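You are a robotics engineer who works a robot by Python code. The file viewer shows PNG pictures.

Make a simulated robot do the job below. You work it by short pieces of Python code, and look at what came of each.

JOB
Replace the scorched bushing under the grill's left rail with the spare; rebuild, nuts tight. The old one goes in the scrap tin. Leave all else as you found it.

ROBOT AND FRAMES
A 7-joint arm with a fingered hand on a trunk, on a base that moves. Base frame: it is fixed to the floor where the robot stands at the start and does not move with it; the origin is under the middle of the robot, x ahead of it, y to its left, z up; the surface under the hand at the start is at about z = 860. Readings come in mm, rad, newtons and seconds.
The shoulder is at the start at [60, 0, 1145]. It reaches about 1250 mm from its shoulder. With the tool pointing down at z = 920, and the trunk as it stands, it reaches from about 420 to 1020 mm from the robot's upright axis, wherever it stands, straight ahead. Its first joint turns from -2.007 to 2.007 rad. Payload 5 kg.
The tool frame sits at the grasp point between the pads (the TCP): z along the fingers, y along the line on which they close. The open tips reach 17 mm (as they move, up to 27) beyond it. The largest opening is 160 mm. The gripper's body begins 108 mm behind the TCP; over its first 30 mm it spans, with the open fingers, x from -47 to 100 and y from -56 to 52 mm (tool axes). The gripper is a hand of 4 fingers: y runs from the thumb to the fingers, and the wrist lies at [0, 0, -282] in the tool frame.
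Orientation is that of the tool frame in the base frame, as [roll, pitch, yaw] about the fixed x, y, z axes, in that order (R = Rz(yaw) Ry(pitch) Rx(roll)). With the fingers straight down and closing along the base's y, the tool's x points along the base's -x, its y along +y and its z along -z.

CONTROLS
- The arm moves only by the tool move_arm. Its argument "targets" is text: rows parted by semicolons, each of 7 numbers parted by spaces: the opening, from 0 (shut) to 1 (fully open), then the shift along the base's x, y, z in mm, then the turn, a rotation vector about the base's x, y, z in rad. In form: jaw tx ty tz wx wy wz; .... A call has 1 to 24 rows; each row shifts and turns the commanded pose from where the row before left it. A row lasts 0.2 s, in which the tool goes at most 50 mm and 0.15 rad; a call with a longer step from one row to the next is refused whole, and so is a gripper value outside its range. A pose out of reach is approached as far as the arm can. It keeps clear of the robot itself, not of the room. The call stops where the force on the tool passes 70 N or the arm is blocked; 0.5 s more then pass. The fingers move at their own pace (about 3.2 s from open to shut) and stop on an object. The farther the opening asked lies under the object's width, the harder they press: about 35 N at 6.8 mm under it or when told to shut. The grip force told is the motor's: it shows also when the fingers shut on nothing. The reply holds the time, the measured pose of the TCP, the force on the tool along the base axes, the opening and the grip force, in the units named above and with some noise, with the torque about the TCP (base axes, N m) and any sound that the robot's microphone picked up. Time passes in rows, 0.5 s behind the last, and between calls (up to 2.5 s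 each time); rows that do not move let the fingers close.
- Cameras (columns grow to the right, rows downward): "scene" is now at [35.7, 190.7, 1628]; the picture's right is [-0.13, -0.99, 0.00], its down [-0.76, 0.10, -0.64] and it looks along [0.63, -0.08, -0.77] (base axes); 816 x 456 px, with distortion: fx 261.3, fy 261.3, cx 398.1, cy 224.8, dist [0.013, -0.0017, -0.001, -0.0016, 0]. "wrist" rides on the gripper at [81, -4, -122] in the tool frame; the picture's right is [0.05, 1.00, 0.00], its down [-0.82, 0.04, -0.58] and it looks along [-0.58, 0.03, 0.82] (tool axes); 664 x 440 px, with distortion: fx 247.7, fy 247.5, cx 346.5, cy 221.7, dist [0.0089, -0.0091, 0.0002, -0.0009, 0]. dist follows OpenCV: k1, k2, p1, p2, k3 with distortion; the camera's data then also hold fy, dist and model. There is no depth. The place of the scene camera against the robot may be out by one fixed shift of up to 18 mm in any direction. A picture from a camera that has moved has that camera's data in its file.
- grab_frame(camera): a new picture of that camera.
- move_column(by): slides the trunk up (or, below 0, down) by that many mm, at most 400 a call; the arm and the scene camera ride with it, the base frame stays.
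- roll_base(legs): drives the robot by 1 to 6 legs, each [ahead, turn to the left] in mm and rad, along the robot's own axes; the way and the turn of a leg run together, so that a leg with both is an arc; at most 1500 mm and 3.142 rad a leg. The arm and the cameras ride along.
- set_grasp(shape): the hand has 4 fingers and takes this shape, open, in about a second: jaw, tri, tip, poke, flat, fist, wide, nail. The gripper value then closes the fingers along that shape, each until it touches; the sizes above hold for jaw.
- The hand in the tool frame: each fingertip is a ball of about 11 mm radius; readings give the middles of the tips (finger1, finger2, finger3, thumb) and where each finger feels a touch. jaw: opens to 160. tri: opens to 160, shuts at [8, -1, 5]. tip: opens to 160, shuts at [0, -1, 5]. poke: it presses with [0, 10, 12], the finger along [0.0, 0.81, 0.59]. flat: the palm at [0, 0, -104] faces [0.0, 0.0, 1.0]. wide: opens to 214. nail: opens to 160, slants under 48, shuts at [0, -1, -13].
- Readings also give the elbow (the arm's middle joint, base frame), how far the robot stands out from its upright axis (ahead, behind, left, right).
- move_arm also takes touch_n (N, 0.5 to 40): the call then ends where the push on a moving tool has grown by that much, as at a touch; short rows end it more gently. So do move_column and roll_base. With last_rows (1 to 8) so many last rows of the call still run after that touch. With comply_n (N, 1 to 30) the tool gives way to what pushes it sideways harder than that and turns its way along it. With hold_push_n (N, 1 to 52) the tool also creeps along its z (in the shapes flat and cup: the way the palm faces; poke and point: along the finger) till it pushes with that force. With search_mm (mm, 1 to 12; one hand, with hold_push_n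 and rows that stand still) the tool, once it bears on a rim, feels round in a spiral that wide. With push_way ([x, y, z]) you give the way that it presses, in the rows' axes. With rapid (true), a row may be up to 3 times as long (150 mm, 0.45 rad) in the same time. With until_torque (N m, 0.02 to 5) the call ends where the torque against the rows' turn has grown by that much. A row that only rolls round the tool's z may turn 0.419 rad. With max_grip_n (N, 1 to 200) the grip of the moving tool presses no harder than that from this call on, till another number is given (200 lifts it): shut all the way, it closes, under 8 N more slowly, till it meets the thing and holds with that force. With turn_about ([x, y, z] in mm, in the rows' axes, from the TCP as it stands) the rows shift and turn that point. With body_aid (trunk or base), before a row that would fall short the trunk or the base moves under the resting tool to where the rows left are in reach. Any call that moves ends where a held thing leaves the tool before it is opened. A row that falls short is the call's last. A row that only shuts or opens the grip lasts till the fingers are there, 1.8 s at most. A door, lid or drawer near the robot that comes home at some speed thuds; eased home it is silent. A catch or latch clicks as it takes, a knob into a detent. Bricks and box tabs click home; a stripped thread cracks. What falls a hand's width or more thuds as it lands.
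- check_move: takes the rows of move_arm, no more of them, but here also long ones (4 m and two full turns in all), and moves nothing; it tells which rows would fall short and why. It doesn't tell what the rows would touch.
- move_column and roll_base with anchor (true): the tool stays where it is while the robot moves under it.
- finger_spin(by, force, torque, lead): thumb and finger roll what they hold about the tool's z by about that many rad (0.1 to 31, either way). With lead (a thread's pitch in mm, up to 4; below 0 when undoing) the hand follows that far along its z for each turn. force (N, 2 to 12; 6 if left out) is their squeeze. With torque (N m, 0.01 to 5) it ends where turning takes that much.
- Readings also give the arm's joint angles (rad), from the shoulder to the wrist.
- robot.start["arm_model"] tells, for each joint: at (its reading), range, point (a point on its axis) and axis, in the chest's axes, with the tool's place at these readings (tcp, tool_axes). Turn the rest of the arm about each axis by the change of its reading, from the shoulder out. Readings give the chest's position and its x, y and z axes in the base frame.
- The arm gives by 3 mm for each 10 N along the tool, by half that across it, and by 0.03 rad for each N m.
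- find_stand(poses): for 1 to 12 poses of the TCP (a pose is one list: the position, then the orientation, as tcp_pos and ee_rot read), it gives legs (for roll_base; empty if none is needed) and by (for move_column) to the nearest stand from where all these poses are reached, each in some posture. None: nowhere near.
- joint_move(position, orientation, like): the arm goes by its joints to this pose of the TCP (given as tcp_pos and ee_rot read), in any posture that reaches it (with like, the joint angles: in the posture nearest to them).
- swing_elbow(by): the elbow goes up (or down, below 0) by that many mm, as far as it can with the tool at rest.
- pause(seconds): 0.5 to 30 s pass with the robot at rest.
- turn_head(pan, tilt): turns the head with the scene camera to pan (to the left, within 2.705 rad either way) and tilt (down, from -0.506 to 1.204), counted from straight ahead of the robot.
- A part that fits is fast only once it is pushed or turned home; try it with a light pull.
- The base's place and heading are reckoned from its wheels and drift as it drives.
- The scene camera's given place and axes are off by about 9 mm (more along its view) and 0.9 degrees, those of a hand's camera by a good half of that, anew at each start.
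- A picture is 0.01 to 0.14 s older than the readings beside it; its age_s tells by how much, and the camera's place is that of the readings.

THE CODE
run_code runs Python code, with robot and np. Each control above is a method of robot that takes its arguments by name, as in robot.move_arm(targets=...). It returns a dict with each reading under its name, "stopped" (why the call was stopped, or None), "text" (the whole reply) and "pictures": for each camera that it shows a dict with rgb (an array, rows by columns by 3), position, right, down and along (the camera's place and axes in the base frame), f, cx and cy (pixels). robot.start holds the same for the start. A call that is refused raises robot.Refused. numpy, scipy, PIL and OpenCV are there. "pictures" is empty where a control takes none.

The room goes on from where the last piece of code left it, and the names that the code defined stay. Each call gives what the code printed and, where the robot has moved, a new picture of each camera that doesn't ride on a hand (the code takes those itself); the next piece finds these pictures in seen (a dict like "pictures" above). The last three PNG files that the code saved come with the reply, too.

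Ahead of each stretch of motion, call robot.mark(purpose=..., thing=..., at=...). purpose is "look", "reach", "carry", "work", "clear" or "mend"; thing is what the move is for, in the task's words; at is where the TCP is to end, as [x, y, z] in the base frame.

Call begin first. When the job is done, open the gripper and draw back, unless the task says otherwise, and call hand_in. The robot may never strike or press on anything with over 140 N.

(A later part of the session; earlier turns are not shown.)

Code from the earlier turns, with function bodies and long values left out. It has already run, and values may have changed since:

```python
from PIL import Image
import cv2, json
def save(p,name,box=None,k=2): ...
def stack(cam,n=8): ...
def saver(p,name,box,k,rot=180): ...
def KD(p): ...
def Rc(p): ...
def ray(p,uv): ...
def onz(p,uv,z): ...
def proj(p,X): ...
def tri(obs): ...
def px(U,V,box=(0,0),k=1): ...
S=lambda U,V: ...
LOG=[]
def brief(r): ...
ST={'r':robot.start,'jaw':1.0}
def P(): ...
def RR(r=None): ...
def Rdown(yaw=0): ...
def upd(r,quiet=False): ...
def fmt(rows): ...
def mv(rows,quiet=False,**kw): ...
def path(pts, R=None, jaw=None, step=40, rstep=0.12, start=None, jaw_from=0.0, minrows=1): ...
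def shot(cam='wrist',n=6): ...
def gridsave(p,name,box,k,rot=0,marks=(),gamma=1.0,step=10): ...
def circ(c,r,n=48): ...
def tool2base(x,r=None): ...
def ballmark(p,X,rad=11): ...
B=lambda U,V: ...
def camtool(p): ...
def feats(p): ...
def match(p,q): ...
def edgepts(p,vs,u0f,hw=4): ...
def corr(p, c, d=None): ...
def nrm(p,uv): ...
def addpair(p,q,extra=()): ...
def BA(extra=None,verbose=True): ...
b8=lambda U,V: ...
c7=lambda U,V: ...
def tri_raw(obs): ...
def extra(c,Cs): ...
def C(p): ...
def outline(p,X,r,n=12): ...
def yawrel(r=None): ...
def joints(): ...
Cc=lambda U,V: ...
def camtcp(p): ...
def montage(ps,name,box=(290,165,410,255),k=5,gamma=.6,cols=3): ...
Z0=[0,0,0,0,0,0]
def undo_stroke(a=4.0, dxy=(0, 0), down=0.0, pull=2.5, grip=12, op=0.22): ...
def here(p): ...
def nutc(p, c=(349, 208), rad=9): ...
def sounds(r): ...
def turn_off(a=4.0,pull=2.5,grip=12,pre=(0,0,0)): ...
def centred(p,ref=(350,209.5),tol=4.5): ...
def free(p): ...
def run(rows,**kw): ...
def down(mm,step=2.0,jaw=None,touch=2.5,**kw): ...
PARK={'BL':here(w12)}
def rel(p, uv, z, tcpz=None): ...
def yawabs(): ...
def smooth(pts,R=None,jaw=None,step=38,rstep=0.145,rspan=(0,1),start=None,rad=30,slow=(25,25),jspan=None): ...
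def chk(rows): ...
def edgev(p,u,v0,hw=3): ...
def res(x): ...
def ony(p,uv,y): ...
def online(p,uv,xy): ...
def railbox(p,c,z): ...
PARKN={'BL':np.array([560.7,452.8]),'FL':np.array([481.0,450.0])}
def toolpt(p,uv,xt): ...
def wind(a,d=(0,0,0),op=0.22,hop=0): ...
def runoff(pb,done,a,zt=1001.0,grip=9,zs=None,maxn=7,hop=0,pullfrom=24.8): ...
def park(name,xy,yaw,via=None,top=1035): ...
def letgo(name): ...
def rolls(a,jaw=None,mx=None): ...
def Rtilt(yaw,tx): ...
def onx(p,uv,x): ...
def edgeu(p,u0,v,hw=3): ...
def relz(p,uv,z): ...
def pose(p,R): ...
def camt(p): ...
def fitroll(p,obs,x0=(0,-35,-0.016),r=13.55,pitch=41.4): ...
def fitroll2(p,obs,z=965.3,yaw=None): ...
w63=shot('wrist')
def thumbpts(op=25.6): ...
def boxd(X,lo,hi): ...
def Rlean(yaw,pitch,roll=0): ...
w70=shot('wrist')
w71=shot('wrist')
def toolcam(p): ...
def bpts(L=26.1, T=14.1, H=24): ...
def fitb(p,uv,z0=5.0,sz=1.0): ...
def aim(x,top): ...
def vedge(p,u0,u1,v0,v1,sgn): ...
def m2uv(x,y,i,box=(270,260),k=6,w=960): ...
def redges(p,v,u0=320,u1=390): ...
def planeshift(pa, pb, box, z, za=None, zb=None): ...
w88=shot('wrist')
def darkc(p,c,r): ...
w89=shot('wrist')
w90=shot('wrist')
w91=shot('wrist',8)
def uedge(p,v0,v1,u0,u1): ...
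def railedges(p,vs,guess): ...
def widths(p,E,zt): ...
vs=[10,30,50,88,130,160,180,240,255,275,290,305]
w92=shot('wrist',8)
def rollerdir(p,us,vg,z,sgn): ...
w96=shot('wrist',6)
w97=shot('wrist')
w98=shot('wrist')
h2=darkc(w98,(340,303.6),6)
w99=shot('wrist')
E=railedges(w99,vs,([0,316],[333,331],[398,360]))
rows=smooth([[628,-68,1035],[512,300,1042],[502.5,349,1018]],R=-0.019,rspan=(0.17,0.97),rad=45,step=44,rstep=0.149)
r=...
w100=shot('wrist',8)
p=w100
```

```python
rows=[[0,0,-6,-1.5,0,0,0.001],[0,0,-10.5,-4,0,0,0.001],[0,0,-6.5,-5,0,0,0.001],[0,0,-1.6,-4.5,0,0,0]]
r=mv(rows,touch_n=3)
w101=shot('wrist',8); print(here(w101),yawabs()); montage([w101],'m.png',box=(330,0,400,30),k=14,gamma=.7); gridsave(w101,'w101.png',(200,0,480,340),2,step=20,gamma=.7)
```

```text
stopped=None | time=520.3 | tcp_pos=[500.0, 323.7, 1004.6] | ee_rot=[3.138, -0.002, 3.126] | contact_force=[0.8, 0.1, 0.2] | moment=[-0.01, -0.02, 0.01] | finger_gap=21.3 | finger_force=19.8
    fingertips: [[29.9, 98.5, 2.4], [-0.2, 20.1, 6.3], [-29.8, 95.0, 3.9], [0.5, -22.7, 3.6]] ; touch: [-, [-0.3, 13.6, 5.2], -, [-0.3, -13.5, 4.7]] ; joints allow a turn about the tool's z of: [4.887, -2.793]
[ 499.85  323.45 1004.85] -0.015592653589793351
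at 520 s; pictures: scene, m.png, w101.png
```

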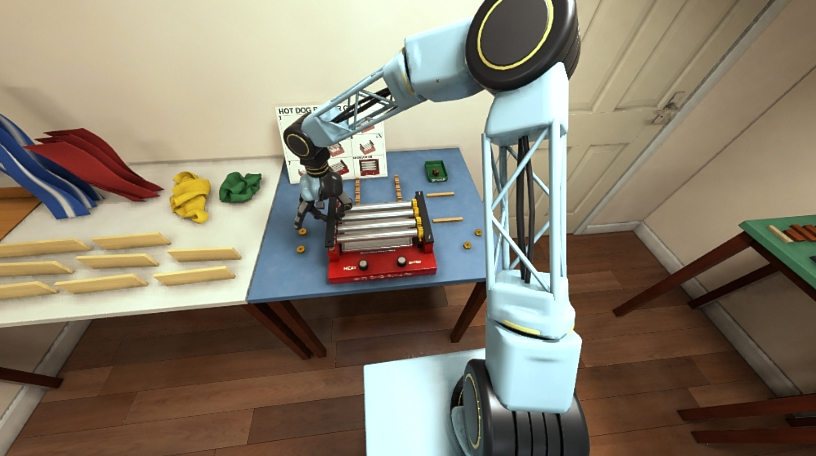

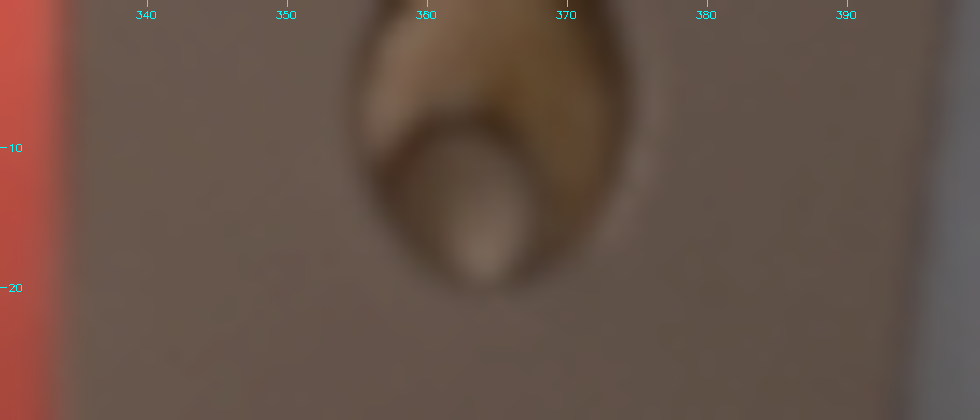

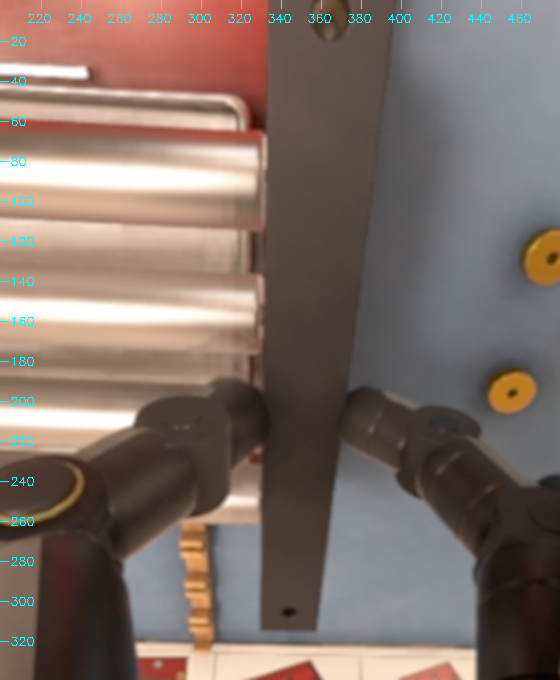

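```python
robot.mark(purpose='work',thing='left rail (onto its studs)',at=[501.3,323.3,982])
r=mv([[0,1.0,-0.1,-3.2,0,0,0.003]],touch_n=2)
w102=shot('wrist',8); print(here(w102),yawabs()); montage([w102],'m.png',box=(330,0,400,30),k=14,gamma=.6)
```

```text
stopped=None | time=521.2 | tcp_pos=[501.0, 323.6, 999.3] | ee_rot=[3.138, -0.002, 3.126] | contact_force=[-0.2, 0.3, -1.2] | moment=[-0.01, -0.05, -0.04] | finger_gap=21.3 | finger_force=19.8
    fingertips: [[29.9, 98.5, 2.4], [-0.2, 20.1, 6.3], [-29.8, 95.0, 3.9], [0.5, -22.7, 3.6]] ; touch: [-, [1.0, 13.3, 5.9], -, [0.2, -13.7, 3.9]] ; joints allow a turn about the tool's z of: [4.887, -2.793]
[501.75 323.05 999.55] -0.015592653589793351
at 521 s; pictures: scene, m.png
```

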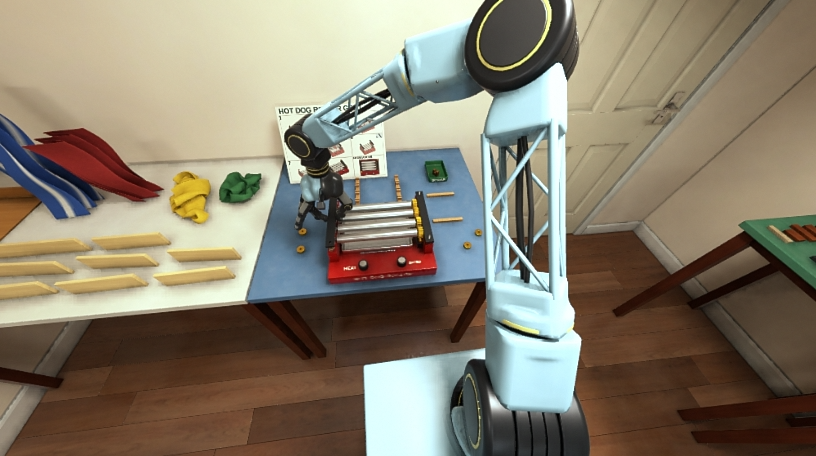

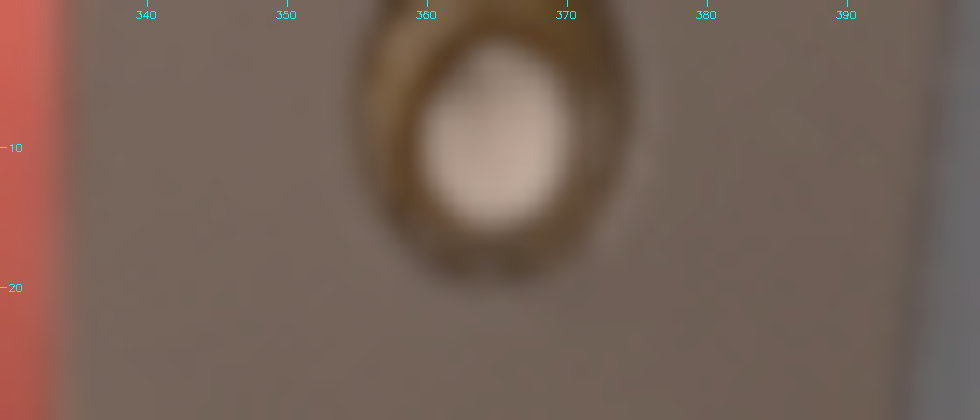

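```python
r=mv([[0,0,0.6,-0.5,0,0,0.001]]+[[0,0,0,-1.5,0,0,0]]*3+[[0,0,0,-2,0,0,0]]*9,touch_n=3.5); print(sounds(r))
w103=shot('wrist',6); print(here(w103),yawabs()); gridsave(w103,'w103.png',(200,0,480,340),3,step=20,gamma=.7)
```

```text
stopped=stopped in row 13: the force on the tool changed by as much as was asked; the commanded pose now lies on the row's line, as far along as the tool got | time=524.4 | tcp_pos=[501.4, 323.5, 981.7] | ee_rot=[3.14, -0.002, 3.126] | contact_force=[-1.3, 0.4, 1.0] | moment=[0.02, -0.01, -0.02] | finger_gap=21.4 | finger_force=20.2
    fingertips: [[29.9, 98.5, 2.4], [-0.2, 20.1, 6.3], [-29.8, 95.0, 3.9], [0.5, -22.7, 3.6]] ; touch: [-, [-0.4, 12.6, 5.6], -, [0.8, -13.7, 3.1]] ; joints allow a turn about the tool's z of: [4.887, -2.793]
[]
[502.   323.15 981.55] -0.01559265358979335
at 525 s; pictures: scene, w103.png
```

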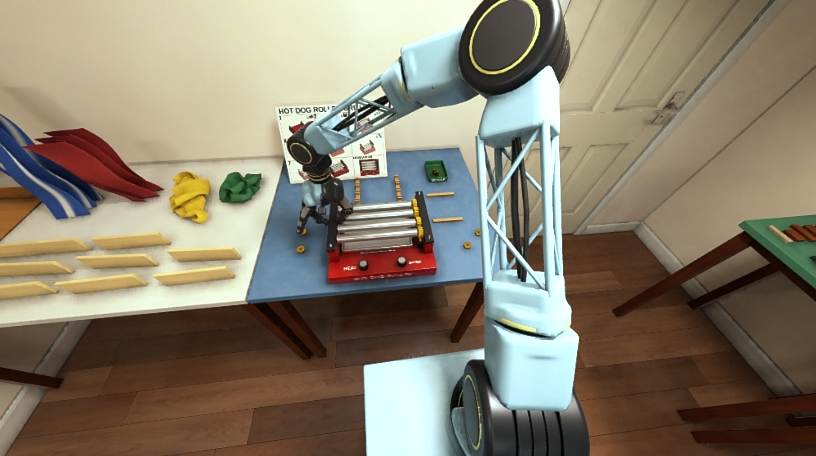

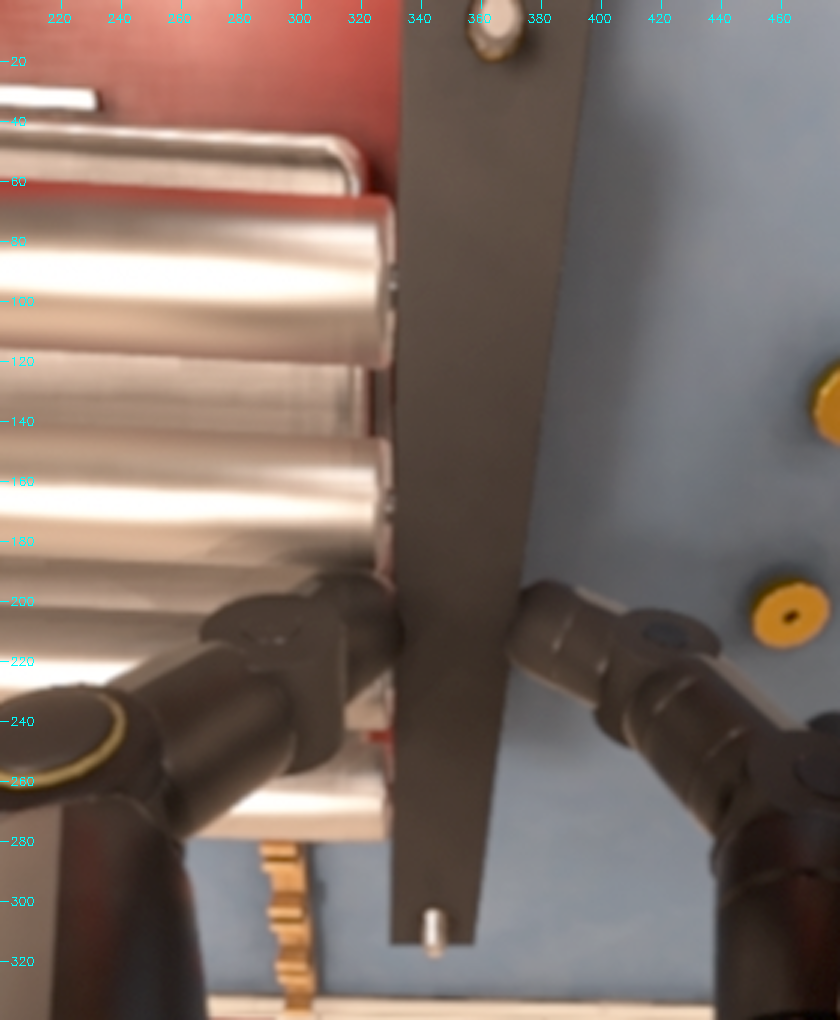

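```python
gridsave(w90,'a.png',(380,283,420,323),16,gamma=0.7,step=5)
gridsave(w89,'b.png',(385,303,425,343),16,gamma=0.7,step=5)
print([(j['range']) for j in robot.start['arm_model']['joints']] if 'joints' in robot.start['arm_model'] else robot.start['arm_model'])
print(ST['r']['joint angles'])
for p,c in ((w100,(445.6,123)),(w100,(430.5,189))):
    uv=nutc(p,c,5); print(uv,(here(p)+rel(p,uv,871)).round(1))
```

```text
{'at': [-0.19775, 0.26983, 0.30351, 1.86733, -0.09407, 1.01823, -1.03044], 'range': [[-1.95477, 1.95477], [-0.31416, 2.70526], [-2.56563, 2.56563], [0.03491, 2.56563], [-2.86234, 2.86234], [-2.00713, 2.00713], [-3.00197, 3.00197]], 'point': [[59.9, -0.2, -99.9], [59.9, -0.2, 0.1], [99.1, 7.6, 144.4], [226.8, 46.4, 470.3], [355.9, 119.1, 429.5], [584.6, 256.2, 265.0], [584.6, 256.2, 195.0]], 'axis': [[0.0001, 0.0001, -1.0], [-0.1964, 0.9805, 0.0001], [0.2613, 0.0522, 0.9639], [-0.4699, 0.8791, 0.0798], [0.73, 0.4378, -0.5248], [-0.5144, 0.8575, -0.0002], [0.0002, -0.0001, -1.0]], 'slides': [False, False, False, False, False, False, False], 'tcp': [584.7, 256.2, -16.7], 'tool_axes': [[-1.0, 0.0, -0.0002], [0.0, 1.0, -0.0001], [0.0002, -0.0001, -1.0]]}
[0.154, 0.731, 0.927, 1.829, -0.709, 0.951, -0.457]
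[445.29020652 122.72836415] [479.7 451.  871. ]
[430.59099284 188.77238256] [558.  453.4 871. ]
at 525 s; pictures: a.png, b.png
```

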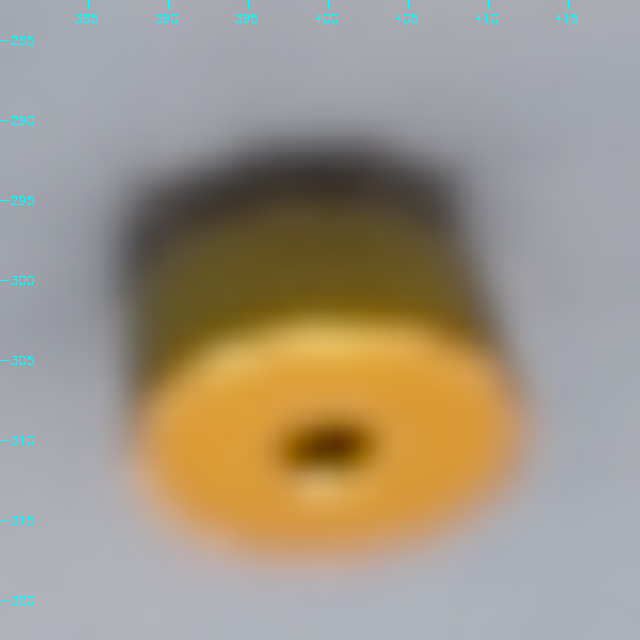

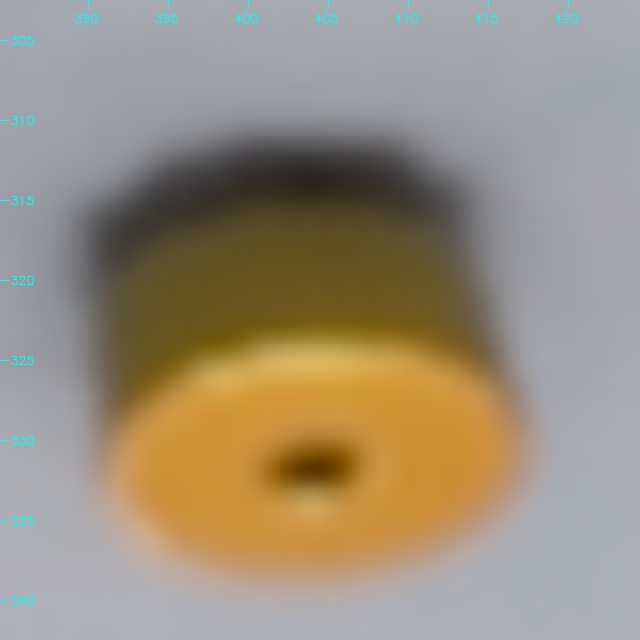

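```python
def triN(obs):
    o=[(C(p),nutc(p,c,4)) for p,c in obs]; return tri(o)
print('BR',triN([(w88,(393.5,298)),(w89,(404,331.5)),(w90,(400,310.3)),(w97,(397,332.5)),(w70,(397,313)),(w71,(391.5,338))]))
print('FR',triN([(w88,(343,322)),(w90,(346,334)),(w91,(445,199.5)),(w96,(471,199)),(w70,(346.5,317)),(w71,(337,341))]))
print('FL',triN([(w63,(467,146)),(w100,(445.6,123)),(w101,(475.5,128.5))]))
print('BL',triN([(w63,(450,207)),(w100,(430.5,189)),(w101,(455,196.5)),(w103,(463,205))]))
q=C(w89)
for z in (870,872,874): 
    t=onz(q,(404,323.3),z); 
    zs=np.arange(850,872,.2); dd=[np.linalg.norm((onz(q,(403.5,315),zz)-t)[:2]) for zz in zs]; print(z,'side bottom at',zs[np.argmin(dd)].round(1),'dia',np.linalg.norm(onz(q,(390.8,332),z)-onz(q,(417.5,330.5),z)).round(1))
print('strip foot vs table', onz(q,(352,262),860).round(1), onz(q,(352,272.5),869).round(1))
```

```text
BR (array([ 489.9, -165.8,  877.5]), [16.4, 15.9, 15.6, 52.4, 13.7, 12.8])
FR (array([ 442.1, -120.8,  870.4]), [8.2, 8.3, 12.4, 11.9, 66.1, 29.8])
FL (array([477.7, 448.2, 876.9]), [0.7, 0.4, 0.9])
BL (array([555.3, 450.8, 876. ]), [1.3, 0.5, 0.6, 1.3])
870 side bottom at 861.0 dia 27.0
872 side bottom at 863.0 dia 26.6
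874 side bottom at 865.2 dia 26.2
strip foot vs table [ 562.4 -127.4  860. ] [ 559.2 -127.5  869. ]
at 525 s; pictures: none, as the robot has not moved
```

```python
print('BR',triN([(w88,(393.5,298)),(w89,(404,331.5)),(w90,(400,310.3)),(w97,(397,332.5)),(w92,(545,159))]))
print('FR',triN([(w88,(343,322)),(w90,(346,334)),(w91,(445,199.5)),(w96,(471,199)),(w92,(474,202))]))
print({k:(np.round(v[0],1) if isinstance(v,tuple) else v) for k,v in PARK.items()}); print(PARKN)
L=[(p['i'],here(p).round(0).tolist(),round(p['r']['finger_gap']),round(p['r']['time'])) for p in LOG if p['rgb'].shape[1]==664 and here(p)[2]<905 and p['r']['time']<200]
print(L)
idx=[l[0] for l in L]
montage([LOG[i] for i in idx][:12],'m.png',box=(300,160,400,250),k=4,cols=4)
```

```text
BR (array([ 484.8, -167.2,  883.5]), [16.5, 16.7, 16.0, 50.4, 6.4])
FR (array([ 429.7, -126.8,  871.3]), [2.1, 2.0, 0.7, 0.7, 1.3])
{'BL': array([561.1, 450.2, 877.9]), 'FL': array([479.6, 449.8, 878.5]), 'railL': array([630. , -60.9, 880.8]), 'BR': array([ 481.2, -186.6,  878.4]), 'FR': array([ 429.6, -130. ,  878.8]), 'railR': array([ 629.55, -132.9 ,  887.5 ]), 'roller1': array([711.35, 169.15, 891.05]), 'roller2': array([432.4 , 169.15, 971.05])}
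{'BL': array([560.7, 452.8]), 'FL': array([481., 450.]), 'BR': array([ 481.21374641, -185.82169918]), 'FR': array([ 428.82128572, -128.36833891])}
[(29, [559.0, 451.0, 888.0], 22, 116), (30, [561.0, 450.0, 878.0], 22, 118), (31, [561.0, 452.0, 899.0], 37, 120), (48, [480.0, 450.0, 886.0], 21, 186), (49, [480.0, 450.0, 878.0], 21, 187)]
at 525 s; pictures: m.png
```

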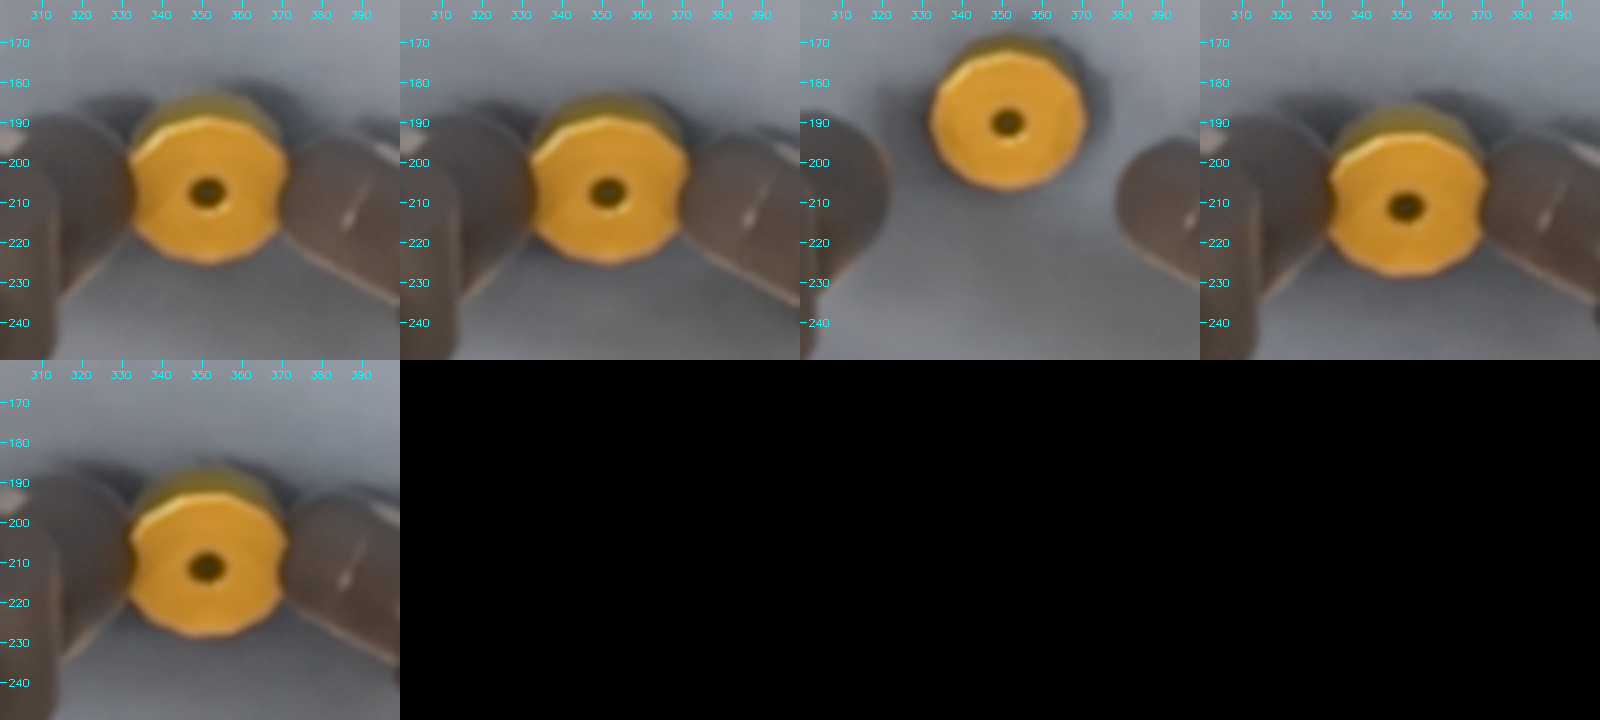

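```python
robot.mark(purpose='clear',thing='left rail',at=[502,323,1005])
r=mv([[0.2,*Z0],[0.2,0,0,6,0,0,0],[0.22,0,0,14,0,0,0]],quiet=True); print(sounds(r),r['contact_force'])
w104=shot('wrist',4)
robot.mark(purpose='reach',thing='front left nut',at=[480,450.5,879])
rows=smooth([[500,335,1022],[482,450,1005],[480,450.5,900]],R=1.1,jaw=0.22,rspan=(0.1,0.9),rad=50,step=34)
if chk(rows): r=mv(rows)
w105=shot('wrist',4); print(here(w105),yawabs(),r['joint angles']); gridsave(w105,'w105.png',(290,140,410,250),6,gamma=.8); gridsave(w104,'w104.png',(200,0,480,340),2,step=20,gamma=.7)
c=nutc(w105,(350,190),12); print(c,[rel(w105,c,z).round(1) for z in (870.5,874)])
```

```text
[] [-0.3, -0.8, 0.5]
11 rows: every row is in reach
stopped=None | time=529.8 | tcp_pos=[481.2, 451.3, 899.4] | ee_rot=[-3.138, -0.002, -2.037] | contact_force=[-0.9, 0.3, 0.4] | moment=[0.04, 0.05, 0.03] | finger_gap=35.8 | finger_force=0.1
    fingertips: [[30.3, 124.0, -14.4], [0.1, 28.3, 5.7], [-30.1, 123.3, -14.3], [0.6, -30.8, 4.6]] ; joints allow a turn about the tool's z of: [5.76, -1.745]
[480.95 451.3  899.15] 1.1045926535897932 [-0.028, 1.019, 1.025, 1.689, -1.0, 1.047, -1.265]
[352.29929475 192.38020084] [array([ -1.4,   1.7, -28.6]), array([ -2.2,  -0.1, -25.1])]
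at 530 s; pictures: scene, w105.png, w104.png
```

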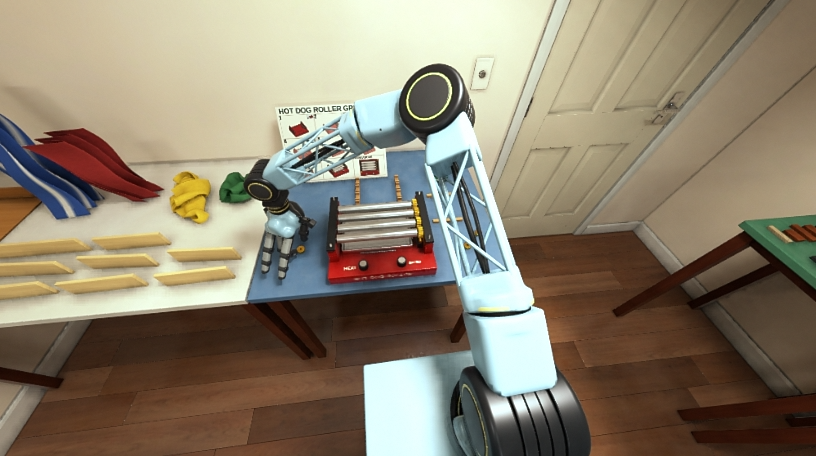

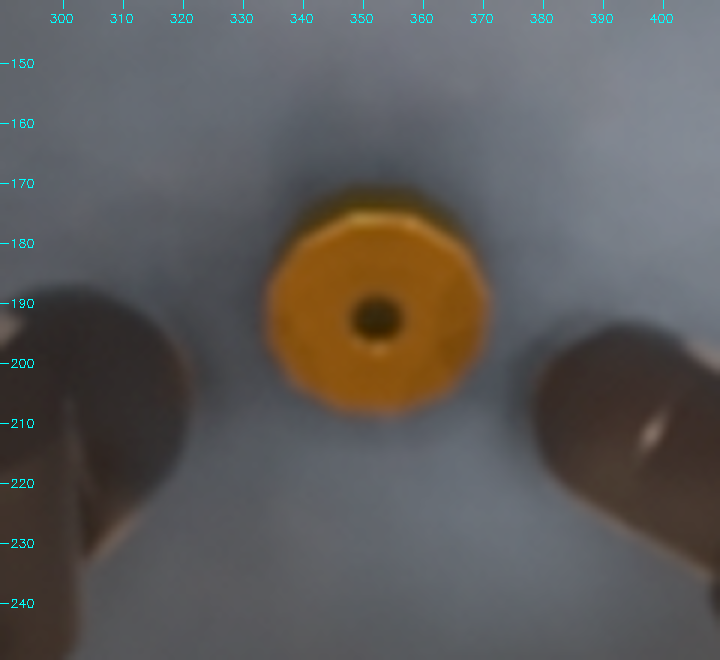

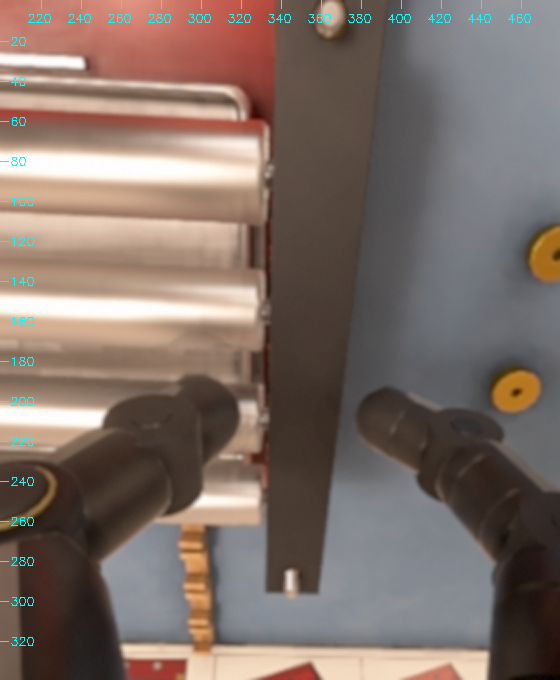

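```python
rows=[[0.22,-0.6,0.6,-8,0,0,0],[0.22,-0.5,0.5,-7,0,0,0],[0.22,0,0,-3,0,0,0],[0.22,0,0,-2,0,0,0]]
r=mv(rows,touch_n=2.5)
w106=shot('wrist',4); print(here(w106),yawabs()); gridsave(w106,'w106.png',(290,160,410,250),6,gamma=.8)
c=nutc(w106,(350,208),9); print(c,[rel(w106,c,z).round(1) for z in (870.5,874)])
```

```text
stopped=None | time=531.3 | tcp_pos=[478.9, 453.1, 880.7] | ee_rot=[-3.138, -0.002, -2.037] | contact_force=[-0.2, -0.1, 0.8] | moment=[0.0, 0.01, 0.01] | finger_gap=35.8 | finger_force=0.1
    fingertips: [[30.3, 124.0, -14.4], [0.1, 28.3, 5.7], [-30.1, 123.3, -14.3], [0.6, -30.8, 4.6]] ; joints allow a turn about the tool's z of: [5.76, -1.92]
[479.75 451.85 880.85] 1.1045926535897932
[349.9868177  206.17772857] [array([  0.2,   1.3, -10.4]), array([-0.7, -0.7, -6.9])]
at 531 s; pictures: scene, w106.png
```

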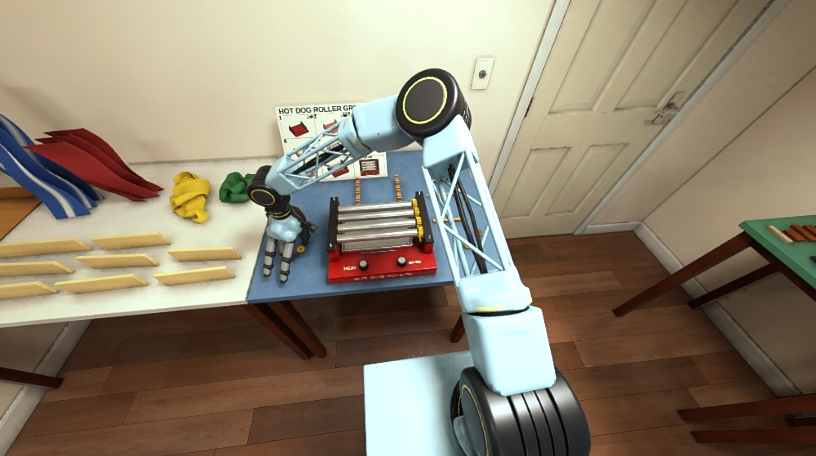

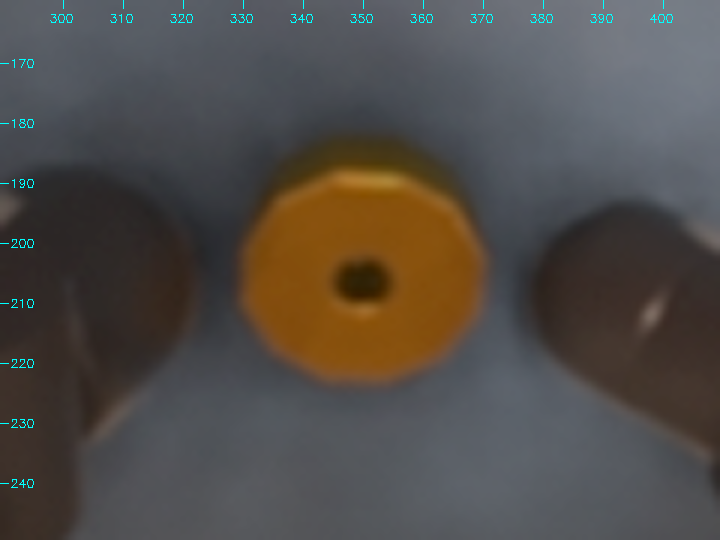

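```python
robot.mark(purpose='carry',thing='front left nut',at=[404.5,324.5,1005])
r=mv([[0.22,0,0,-1.6,0,0,0],[0,*Z0],[0,*Z0],[0,0,0,5,0,0,0],[0,0,0,12,0,0,0]],max_grip_n=12); print(sounds(r))
w107=shot('wrist',4); print(here(w107),nutc(w107)); gridsave(w107,'w107.png',(290,160,410,250),6,gamma=.8)
rows=smooth([[470,440,1030],[404.5,324.8,1045],[404.5,324.8,1026]],R=2.2,rspan=(0.25,0.95),rad=45,step=36)
chk(rows)
chk(rows+rolls(-5.5,0))
```

```text
stopped=None | time=533.6 | tcp_pos=[479.2, 452.7, 898.8] | ee_rot=[-3.138, -0.001, -2.037] | contact_force=[-0.3, -0.4, -0.5] | moment=[-0.01, 0.02, 0.0] | finger_gap=20.5 | finger_force=12.3
    fingertips: [[29.6, 99.7, 1.6], [0.1, 19.4, 5.5], [-30.6, 98.4, 2.9], [0.0, -23.0, 4.5]] ; touch: [-, [1.4, 12.5, 6.4], -, [-1.3, -13.4, 4.6]] ; joints allow a turn about the tool's z of: [5.76, -1.92]
[]
[480.15 452.25 897.75] [349.67494109 206.56083313]
12 rows: every row is in reach
26 rows: every row is in reach
at 534 s; pictures: scene, w107.png
```

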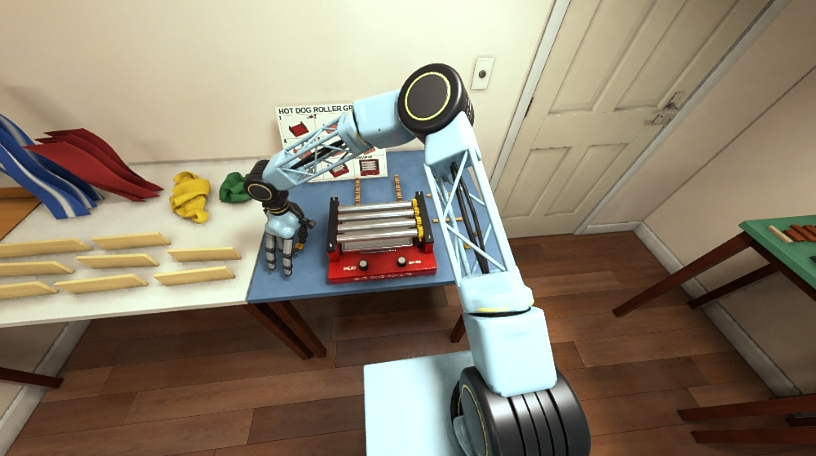

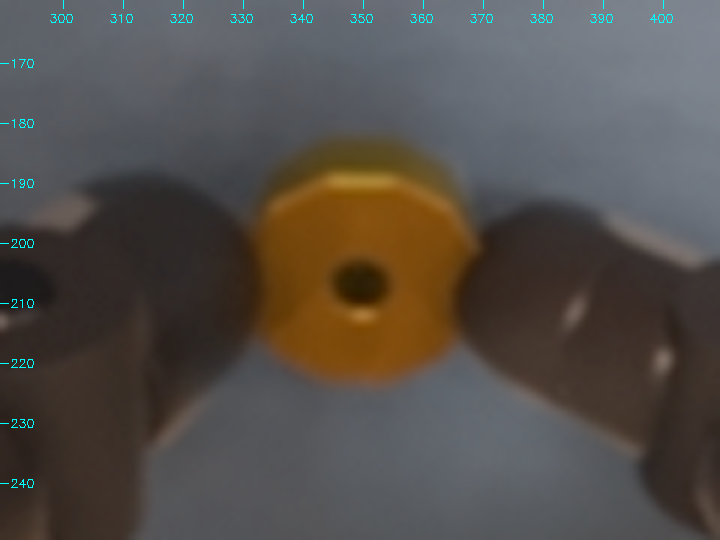

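```python
r=mv(rows); print(r['joint angles'])
w108=shot('wrist',8); print(here(w108),yawabs(),nutc(w108)); gridsave(w108,'w108.png',(280,120,420,260),7,gamma=.7); save(w108,'a.png',k=1.5)
```

```text
stopped=None | time=536.6 | tcp_pos=[403.7, 323.2, 1025.7] | ee_rot=[3.139, -0.003, -0.942] | contact_force=[1.3, -0.1, -0.6] | moment=[-0.01, 0.02, -0.01] | finger_gap=20.5 | finger_force=11.4
    fingertips: [[30.1, 97.0, 3.7], [0.1, 19.4, 5.5], [-30.0, 97.1, 3.2], [0.0, -23.0, 4.5]] ; touch: [-, [1.1, 12.3, 6.2], -, [-1.4, -13.7, 5.2]] ; joints allow a turn about the tool's z of: [6.283, -0.873]
[0.394, 0.923, 1.449, 2.019, -1.007, 1.22, -2.283]
[ 404.2   323.55 1025.1 ] 2.199592653589793 [349.85425683 206.84199669]
at 537 s; pictures: scene, w108.png, a.png
```

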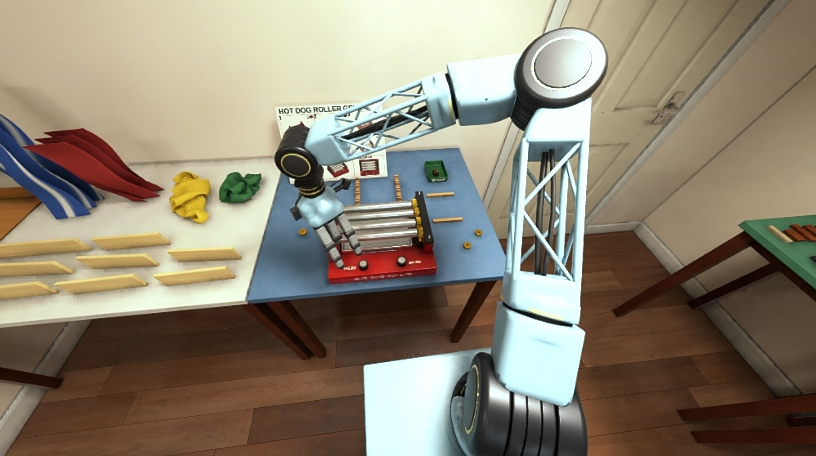

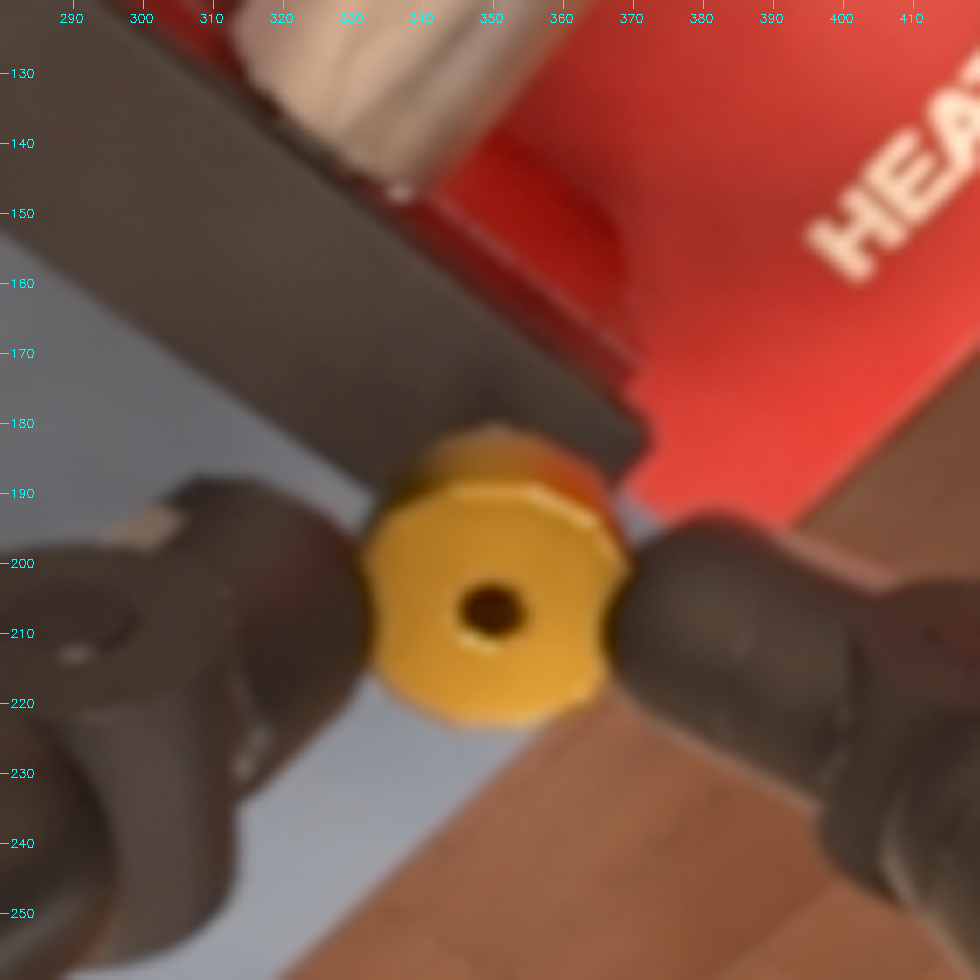

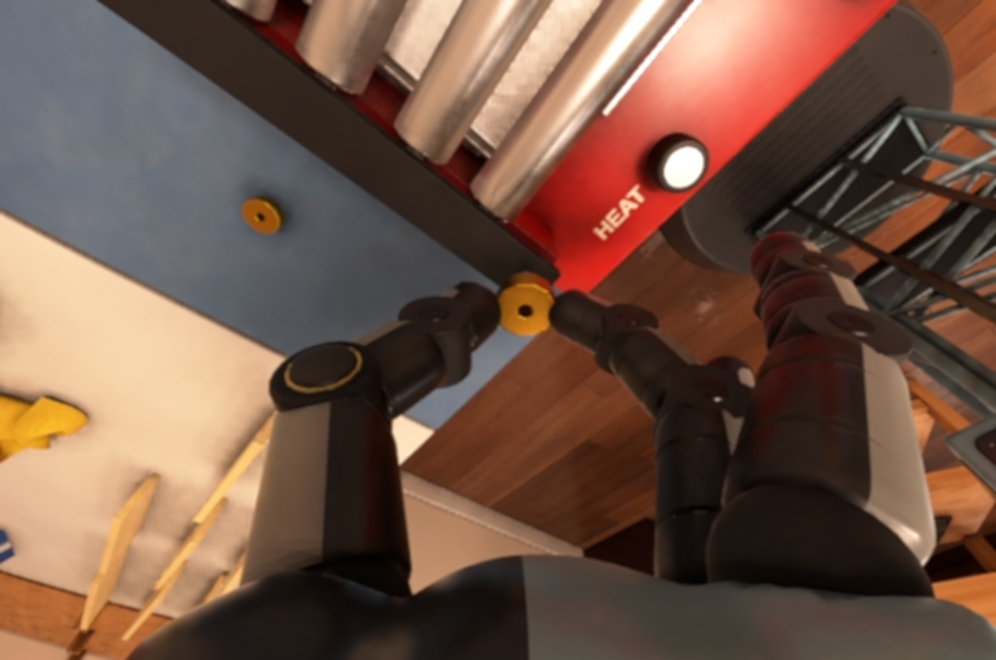

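```python
def vedgec(p,u,v,h=5):
    g=p['rgb'][int(v)-h:int(v)+h+1,u-1:u+2].astype(float).mean(1); d=np.linalg.norm(np.diff(g,axis=0),axis=1); i=int(np.argmax(d)); lo,hi=max(i-2,0),min(i+3,len(d))
    return int(v)-h+.5+(np.arange(lo,hi)*d[lo:hi]).sum()/d[lo:hi].sum()
p=w108
outer=[(u,vedgec(p,u,np.interp(u,[70,280,332],[0,153,190]))) for u in (100,140,180,220,260,290,310,325)]
for z in (975,977,979):
    o=np.array([rel(p,uv,z) for uv in outer]); k=np.polyfit(o[:,0],o[:,1],1)
    c=rel(p,(372.8,182),z); print(z,'outer edge',k.round(4),'corner',c.round(1),'width',(np.polyval(k,c[0])-c[1]).round(1),'stud',(c[0]+14.3+0.2).round(1),(np.polyval(k,c[0]+14)-13).round(1))
for zt in (7,9,11): print('nut',zt,rel(p,nutc(p),here(p)[2]-zt).round(1))
# hole-to-end distance of this rail, and the stud's place in the hole, from w104
gridsave(w104,'a.png',(335,0,400,35),14,gamma=.6,step=5)
print('far end',rel(w99,(344,314.4),here(w99)[2]-4.5).round(1),rel(w99,(344.4,305.7),here(w99)[2]-4.5).round(1))
print([(q['i'],here(q).round(0).tolist(),round(float(np.arctan2(*RR(q['r']).apply([-1,0,0])[[1,0]])),2),round(q['r']['finger_gap'])) for q in LOG if q['rgb'].shape[1]==664 and abs(here(q)[0]-404)<15 and abs(here(q)[1]-324)<15])
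```

```text
975 outer edge [-1.35000e-02  1.69126e+01] corner [-16.6  -9.3 -50.1] width 26.4 stud -2.1 3.9
977 outer edge [-1.3500e-02  1.6007e+01] corner [-15.9  -9.9 -48.1] width 26.1 stud -1.4 3.0
979 outer edge [-1.35000e-02  1.51014e+01] corner [-15.1 -10.5 -46.1] width 25.8 stud -0.6 2.1
nut 7 [-0.  -0.5 -7. ]
nut 9 [-0.8  0.5 -9. ]
nut 11 [ -1.6   1.4 -11. ]
far end [-110.6   -3.1   -4.5] [-98.1  -2.7  -4.5]
[(32, [405.0, 320.0, 1018.0], -0.5, 40), (33, [405.0, 325.0, 996.0], -0.4, 40), (34, [405.0, 324.0, 995.0], -0.4, 20), (35, [405.0, 325.0, 995.0], 0.45, 20), (36, [404.0, 325.0, 1001.0], -2.6, 35), (37, [404.0, 325.0, 1002.0], 2.01, 20), (38, [405.0, 325.0, 1000.0], -2.6, 34), (39, [405.0, 324.0, 1001.0], 2.01, 20), (40, [405.0, 325.0, 1002.0], -2.61, 35), (41, [405.0, 324.0, 1002.0], 2.0, 22), (42, [404.0, 324.0, 1001.0], -2.6, 35), (43, [405.0, 324.0, 1001.0], 2.0, 22), (44, [405.0, 324.0, 1001.0], -2.6, 34), (45, [405.0, 324.0, 1002.0], 2.01, 20), (46, [404.0, 324.0, 1000.0], -2.6, 34), (47, [405.0, 323.0, 1002.0], 2.0, 21), (188, [404.0, 324.0, 1025.0], 2.2, 20)]
at 537 s; pictures: a.png
```

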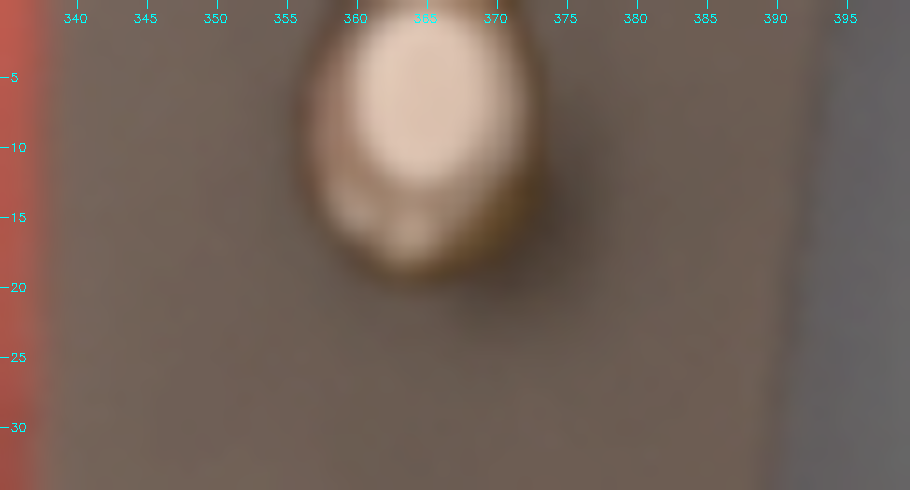

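```python
ims=[]
for i in (41,43):
    q=LOG[i]
    for box,z in [((350,385,262,310),905),((398,425,228,258),912)]:
        mvv,s,c,o=planeshift(w108,q,box,z)
        n1=rel(q,nutc(q),here(q)[2]-9)[:2]; n0=rel(w108,nutc(w108),here(w108)[2]-9)[:2]
        print(i,'move',mvv.round(1),s,c,'nut there',n1.round(1),'=> nut move',(mvv+n1-n0).round(1)); ims+=[cv2.resize(a,(220,280)) for a in o]
Image.fromarray(np.hstack(ims)).save('m.png')
montage([LOG[i] for i in (33,34,37,39,41,43,45,47)],'m2.png',box=(300,160,400,250),k=4,cols=4)
print([(i,LOG[i]['r'].get('mean force'),nutc(LOG[i]).round(1).tolist(),here(LOG[i])[2].round(1)) for i in range(33,48)])
```

```text
41 move [-1.   1.1] [-2.   0.5] 0.98 nut there [-2.4  0.9] => nut move [-2.6  1.5]
41 move [-1.   1.6] [-2.  1.] 0.56 nut there [-2.4  0.9] => nut move [-2.6  2. ]
43 move [-0.9  1.5] [-1.5  1.5] 0.99 nut there [-2.8  1.7] => nut move [-2.9  2.6]
43 move [-1.4  2. ] [-2.  2.] 0.54 nut there [-2.8  1.7] => nut move [-3.4  3.1]
[(33, None, [349.1, 210.0], np.float64(995.7)), (34, [-0.05, -0.49, 0.24], [349.4, 210.1], np.float64(995.2)), (35, None, [349.7, 209.4], np.float64(994.6)), (36, None, [350.8, 207.1], np.float64(1001.0)), (37, None, [352.1, 205.8], np.float64(1002.0)), (38, None, [351.9, 209.0], np.float64(1000.4)), (39, None, [352.6, 207.7], np.float64(1001.0)), (40, None, [351.4, 209.1], np.float64(1001.6)), (41, None, [352.0, 208.2], np.float64(1002.2)), (42, None, [351.0, 209.0], np.float64(1001.1)), (43, None, [352.0, 209.2], np.float64(1001.4)), (44, None, [349.5, 210.4], np.float64(1001.3)), (45, [-0.17, -3.71, -2.6], [352.2, 209.5], np.float64(1002.4)), (46, None, [350.8, 210.7], np.float64(1000.3)), (47, [-0.23, -0.55, 0.06], [351.6, 211.4], np.float64(1002.4))]
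at 537 s; pictures: m.png, m2.png
```

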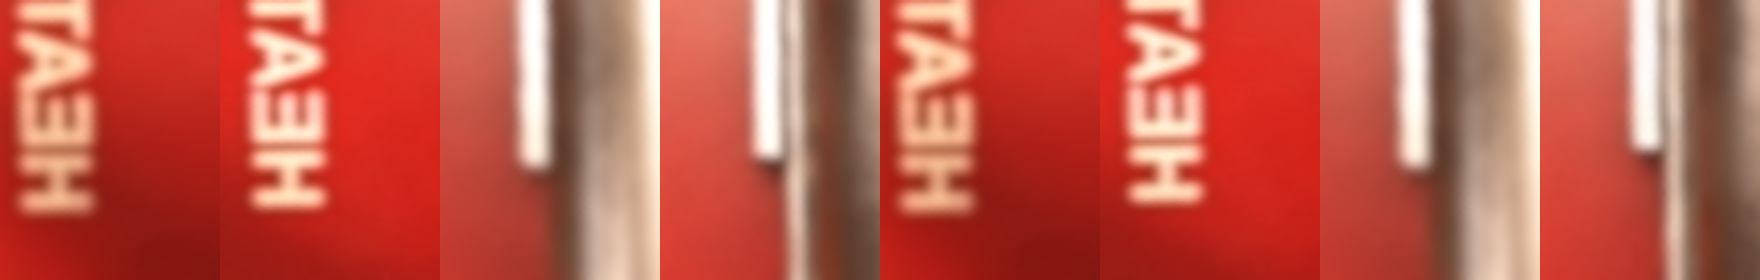

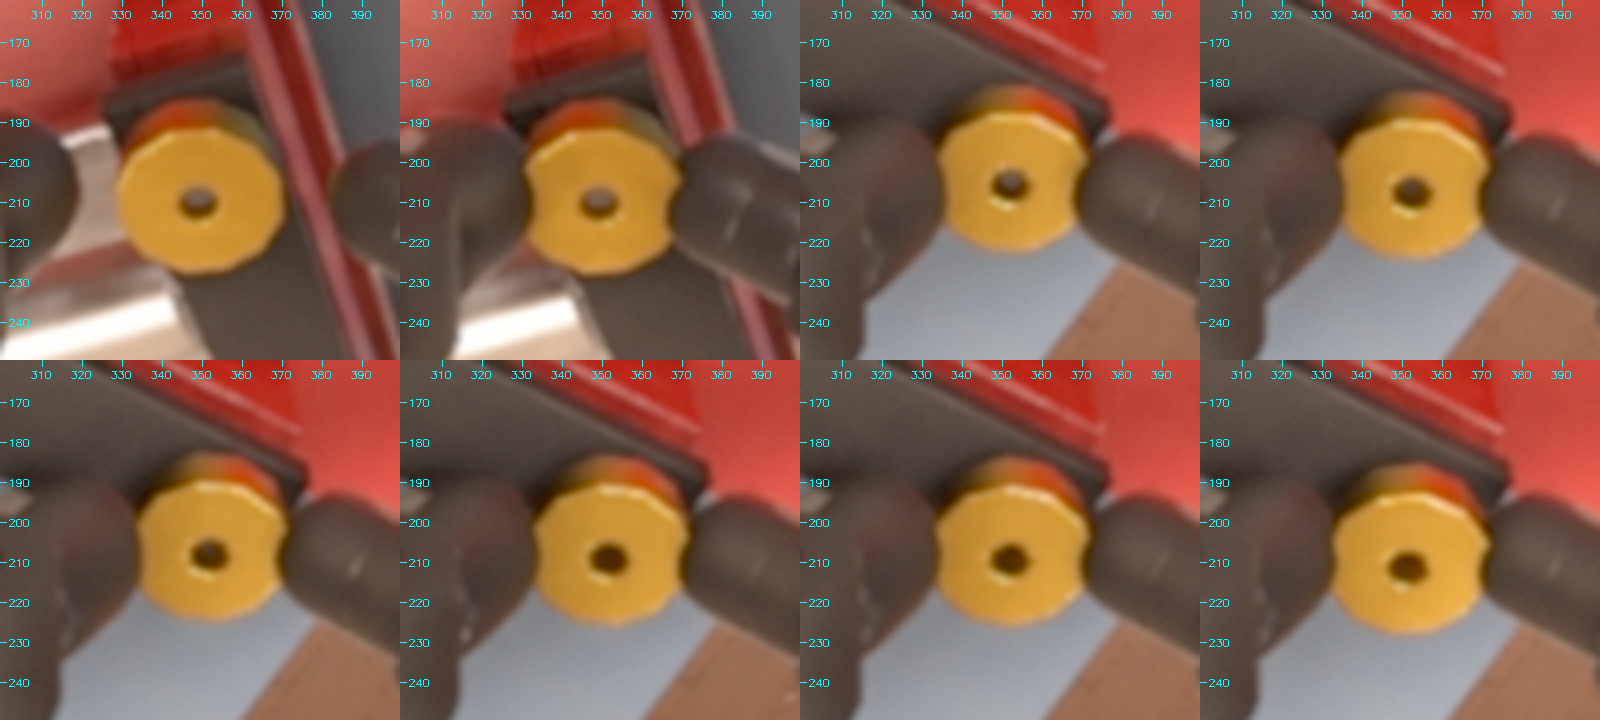

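```python
robot.mark(purpose='work',thing='front left nut (start it on its stud and screw it down)',at=[402,325.4,1000])
r=mv([[0,-0.8,0.7,-6,0,0,0],[0,-0.7,0.6,-5,0,0,0],[0,0,0,-2.5,0,0,0]],touch_n=2)
def nutmove(p,refs,box,z):
    o=[]
    for i in refs:
        q=LOG[i]; mvv,s,c,_=planeshift(p,q,box,z)
        n1=rel(q,nutc(q),here(q)[2]-9)[:2]; n0=rel(p,nutc(p),here(p)[2]-9)[:2]; o.append(mvv+n1-n0); print('  ref',i,(mvv+n1-n0).round(1),c)
    return np.mean(o,0)
w109=shot('wrist',8); print(here(w109),nutc(w109)); m=nutmove(w109,(39,41,43),(350,385,262,310),905); print(m)
gridsave(w109,'w109.png',(300,150,400,250),8,gamma=.7)
```

```text
stopped=None | time=537.6 | tcp_pos=[402.9, 325.9, 1009.5] | ee_rot=[3.137, -0.003, -0.944] | contact_force=[0.1, -0.1, -0.6] | moment=[-0.01, 0.04, 0.04] | finger_gap=20.5 | finger_force=12.0
    fingertips: [[30.1, 97.0, 3.7], [0.1, 19.4, 5.5], [-30.0, 97.1, 3.2], [0.0, -23.0, 4.5]] ; touch: [-, [1.1, 12.0, 4.6], -, [-1.1, -14.3, 6.5]] ; joints allow a turn about the tool's z of: [6.283, -0.873]
[ 403.7  326.5 1009.9] [349.90346996 206.84044493]
  ref 39 [-2.  -1.3] 0.98
  ref 41 [-1.6 -1.4] 0.99
  ref 43 [-1.9 -0.3] 0.99
[-1.81969957 -1.03057467]
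at 538 s; pictures: scene, w109.png
```

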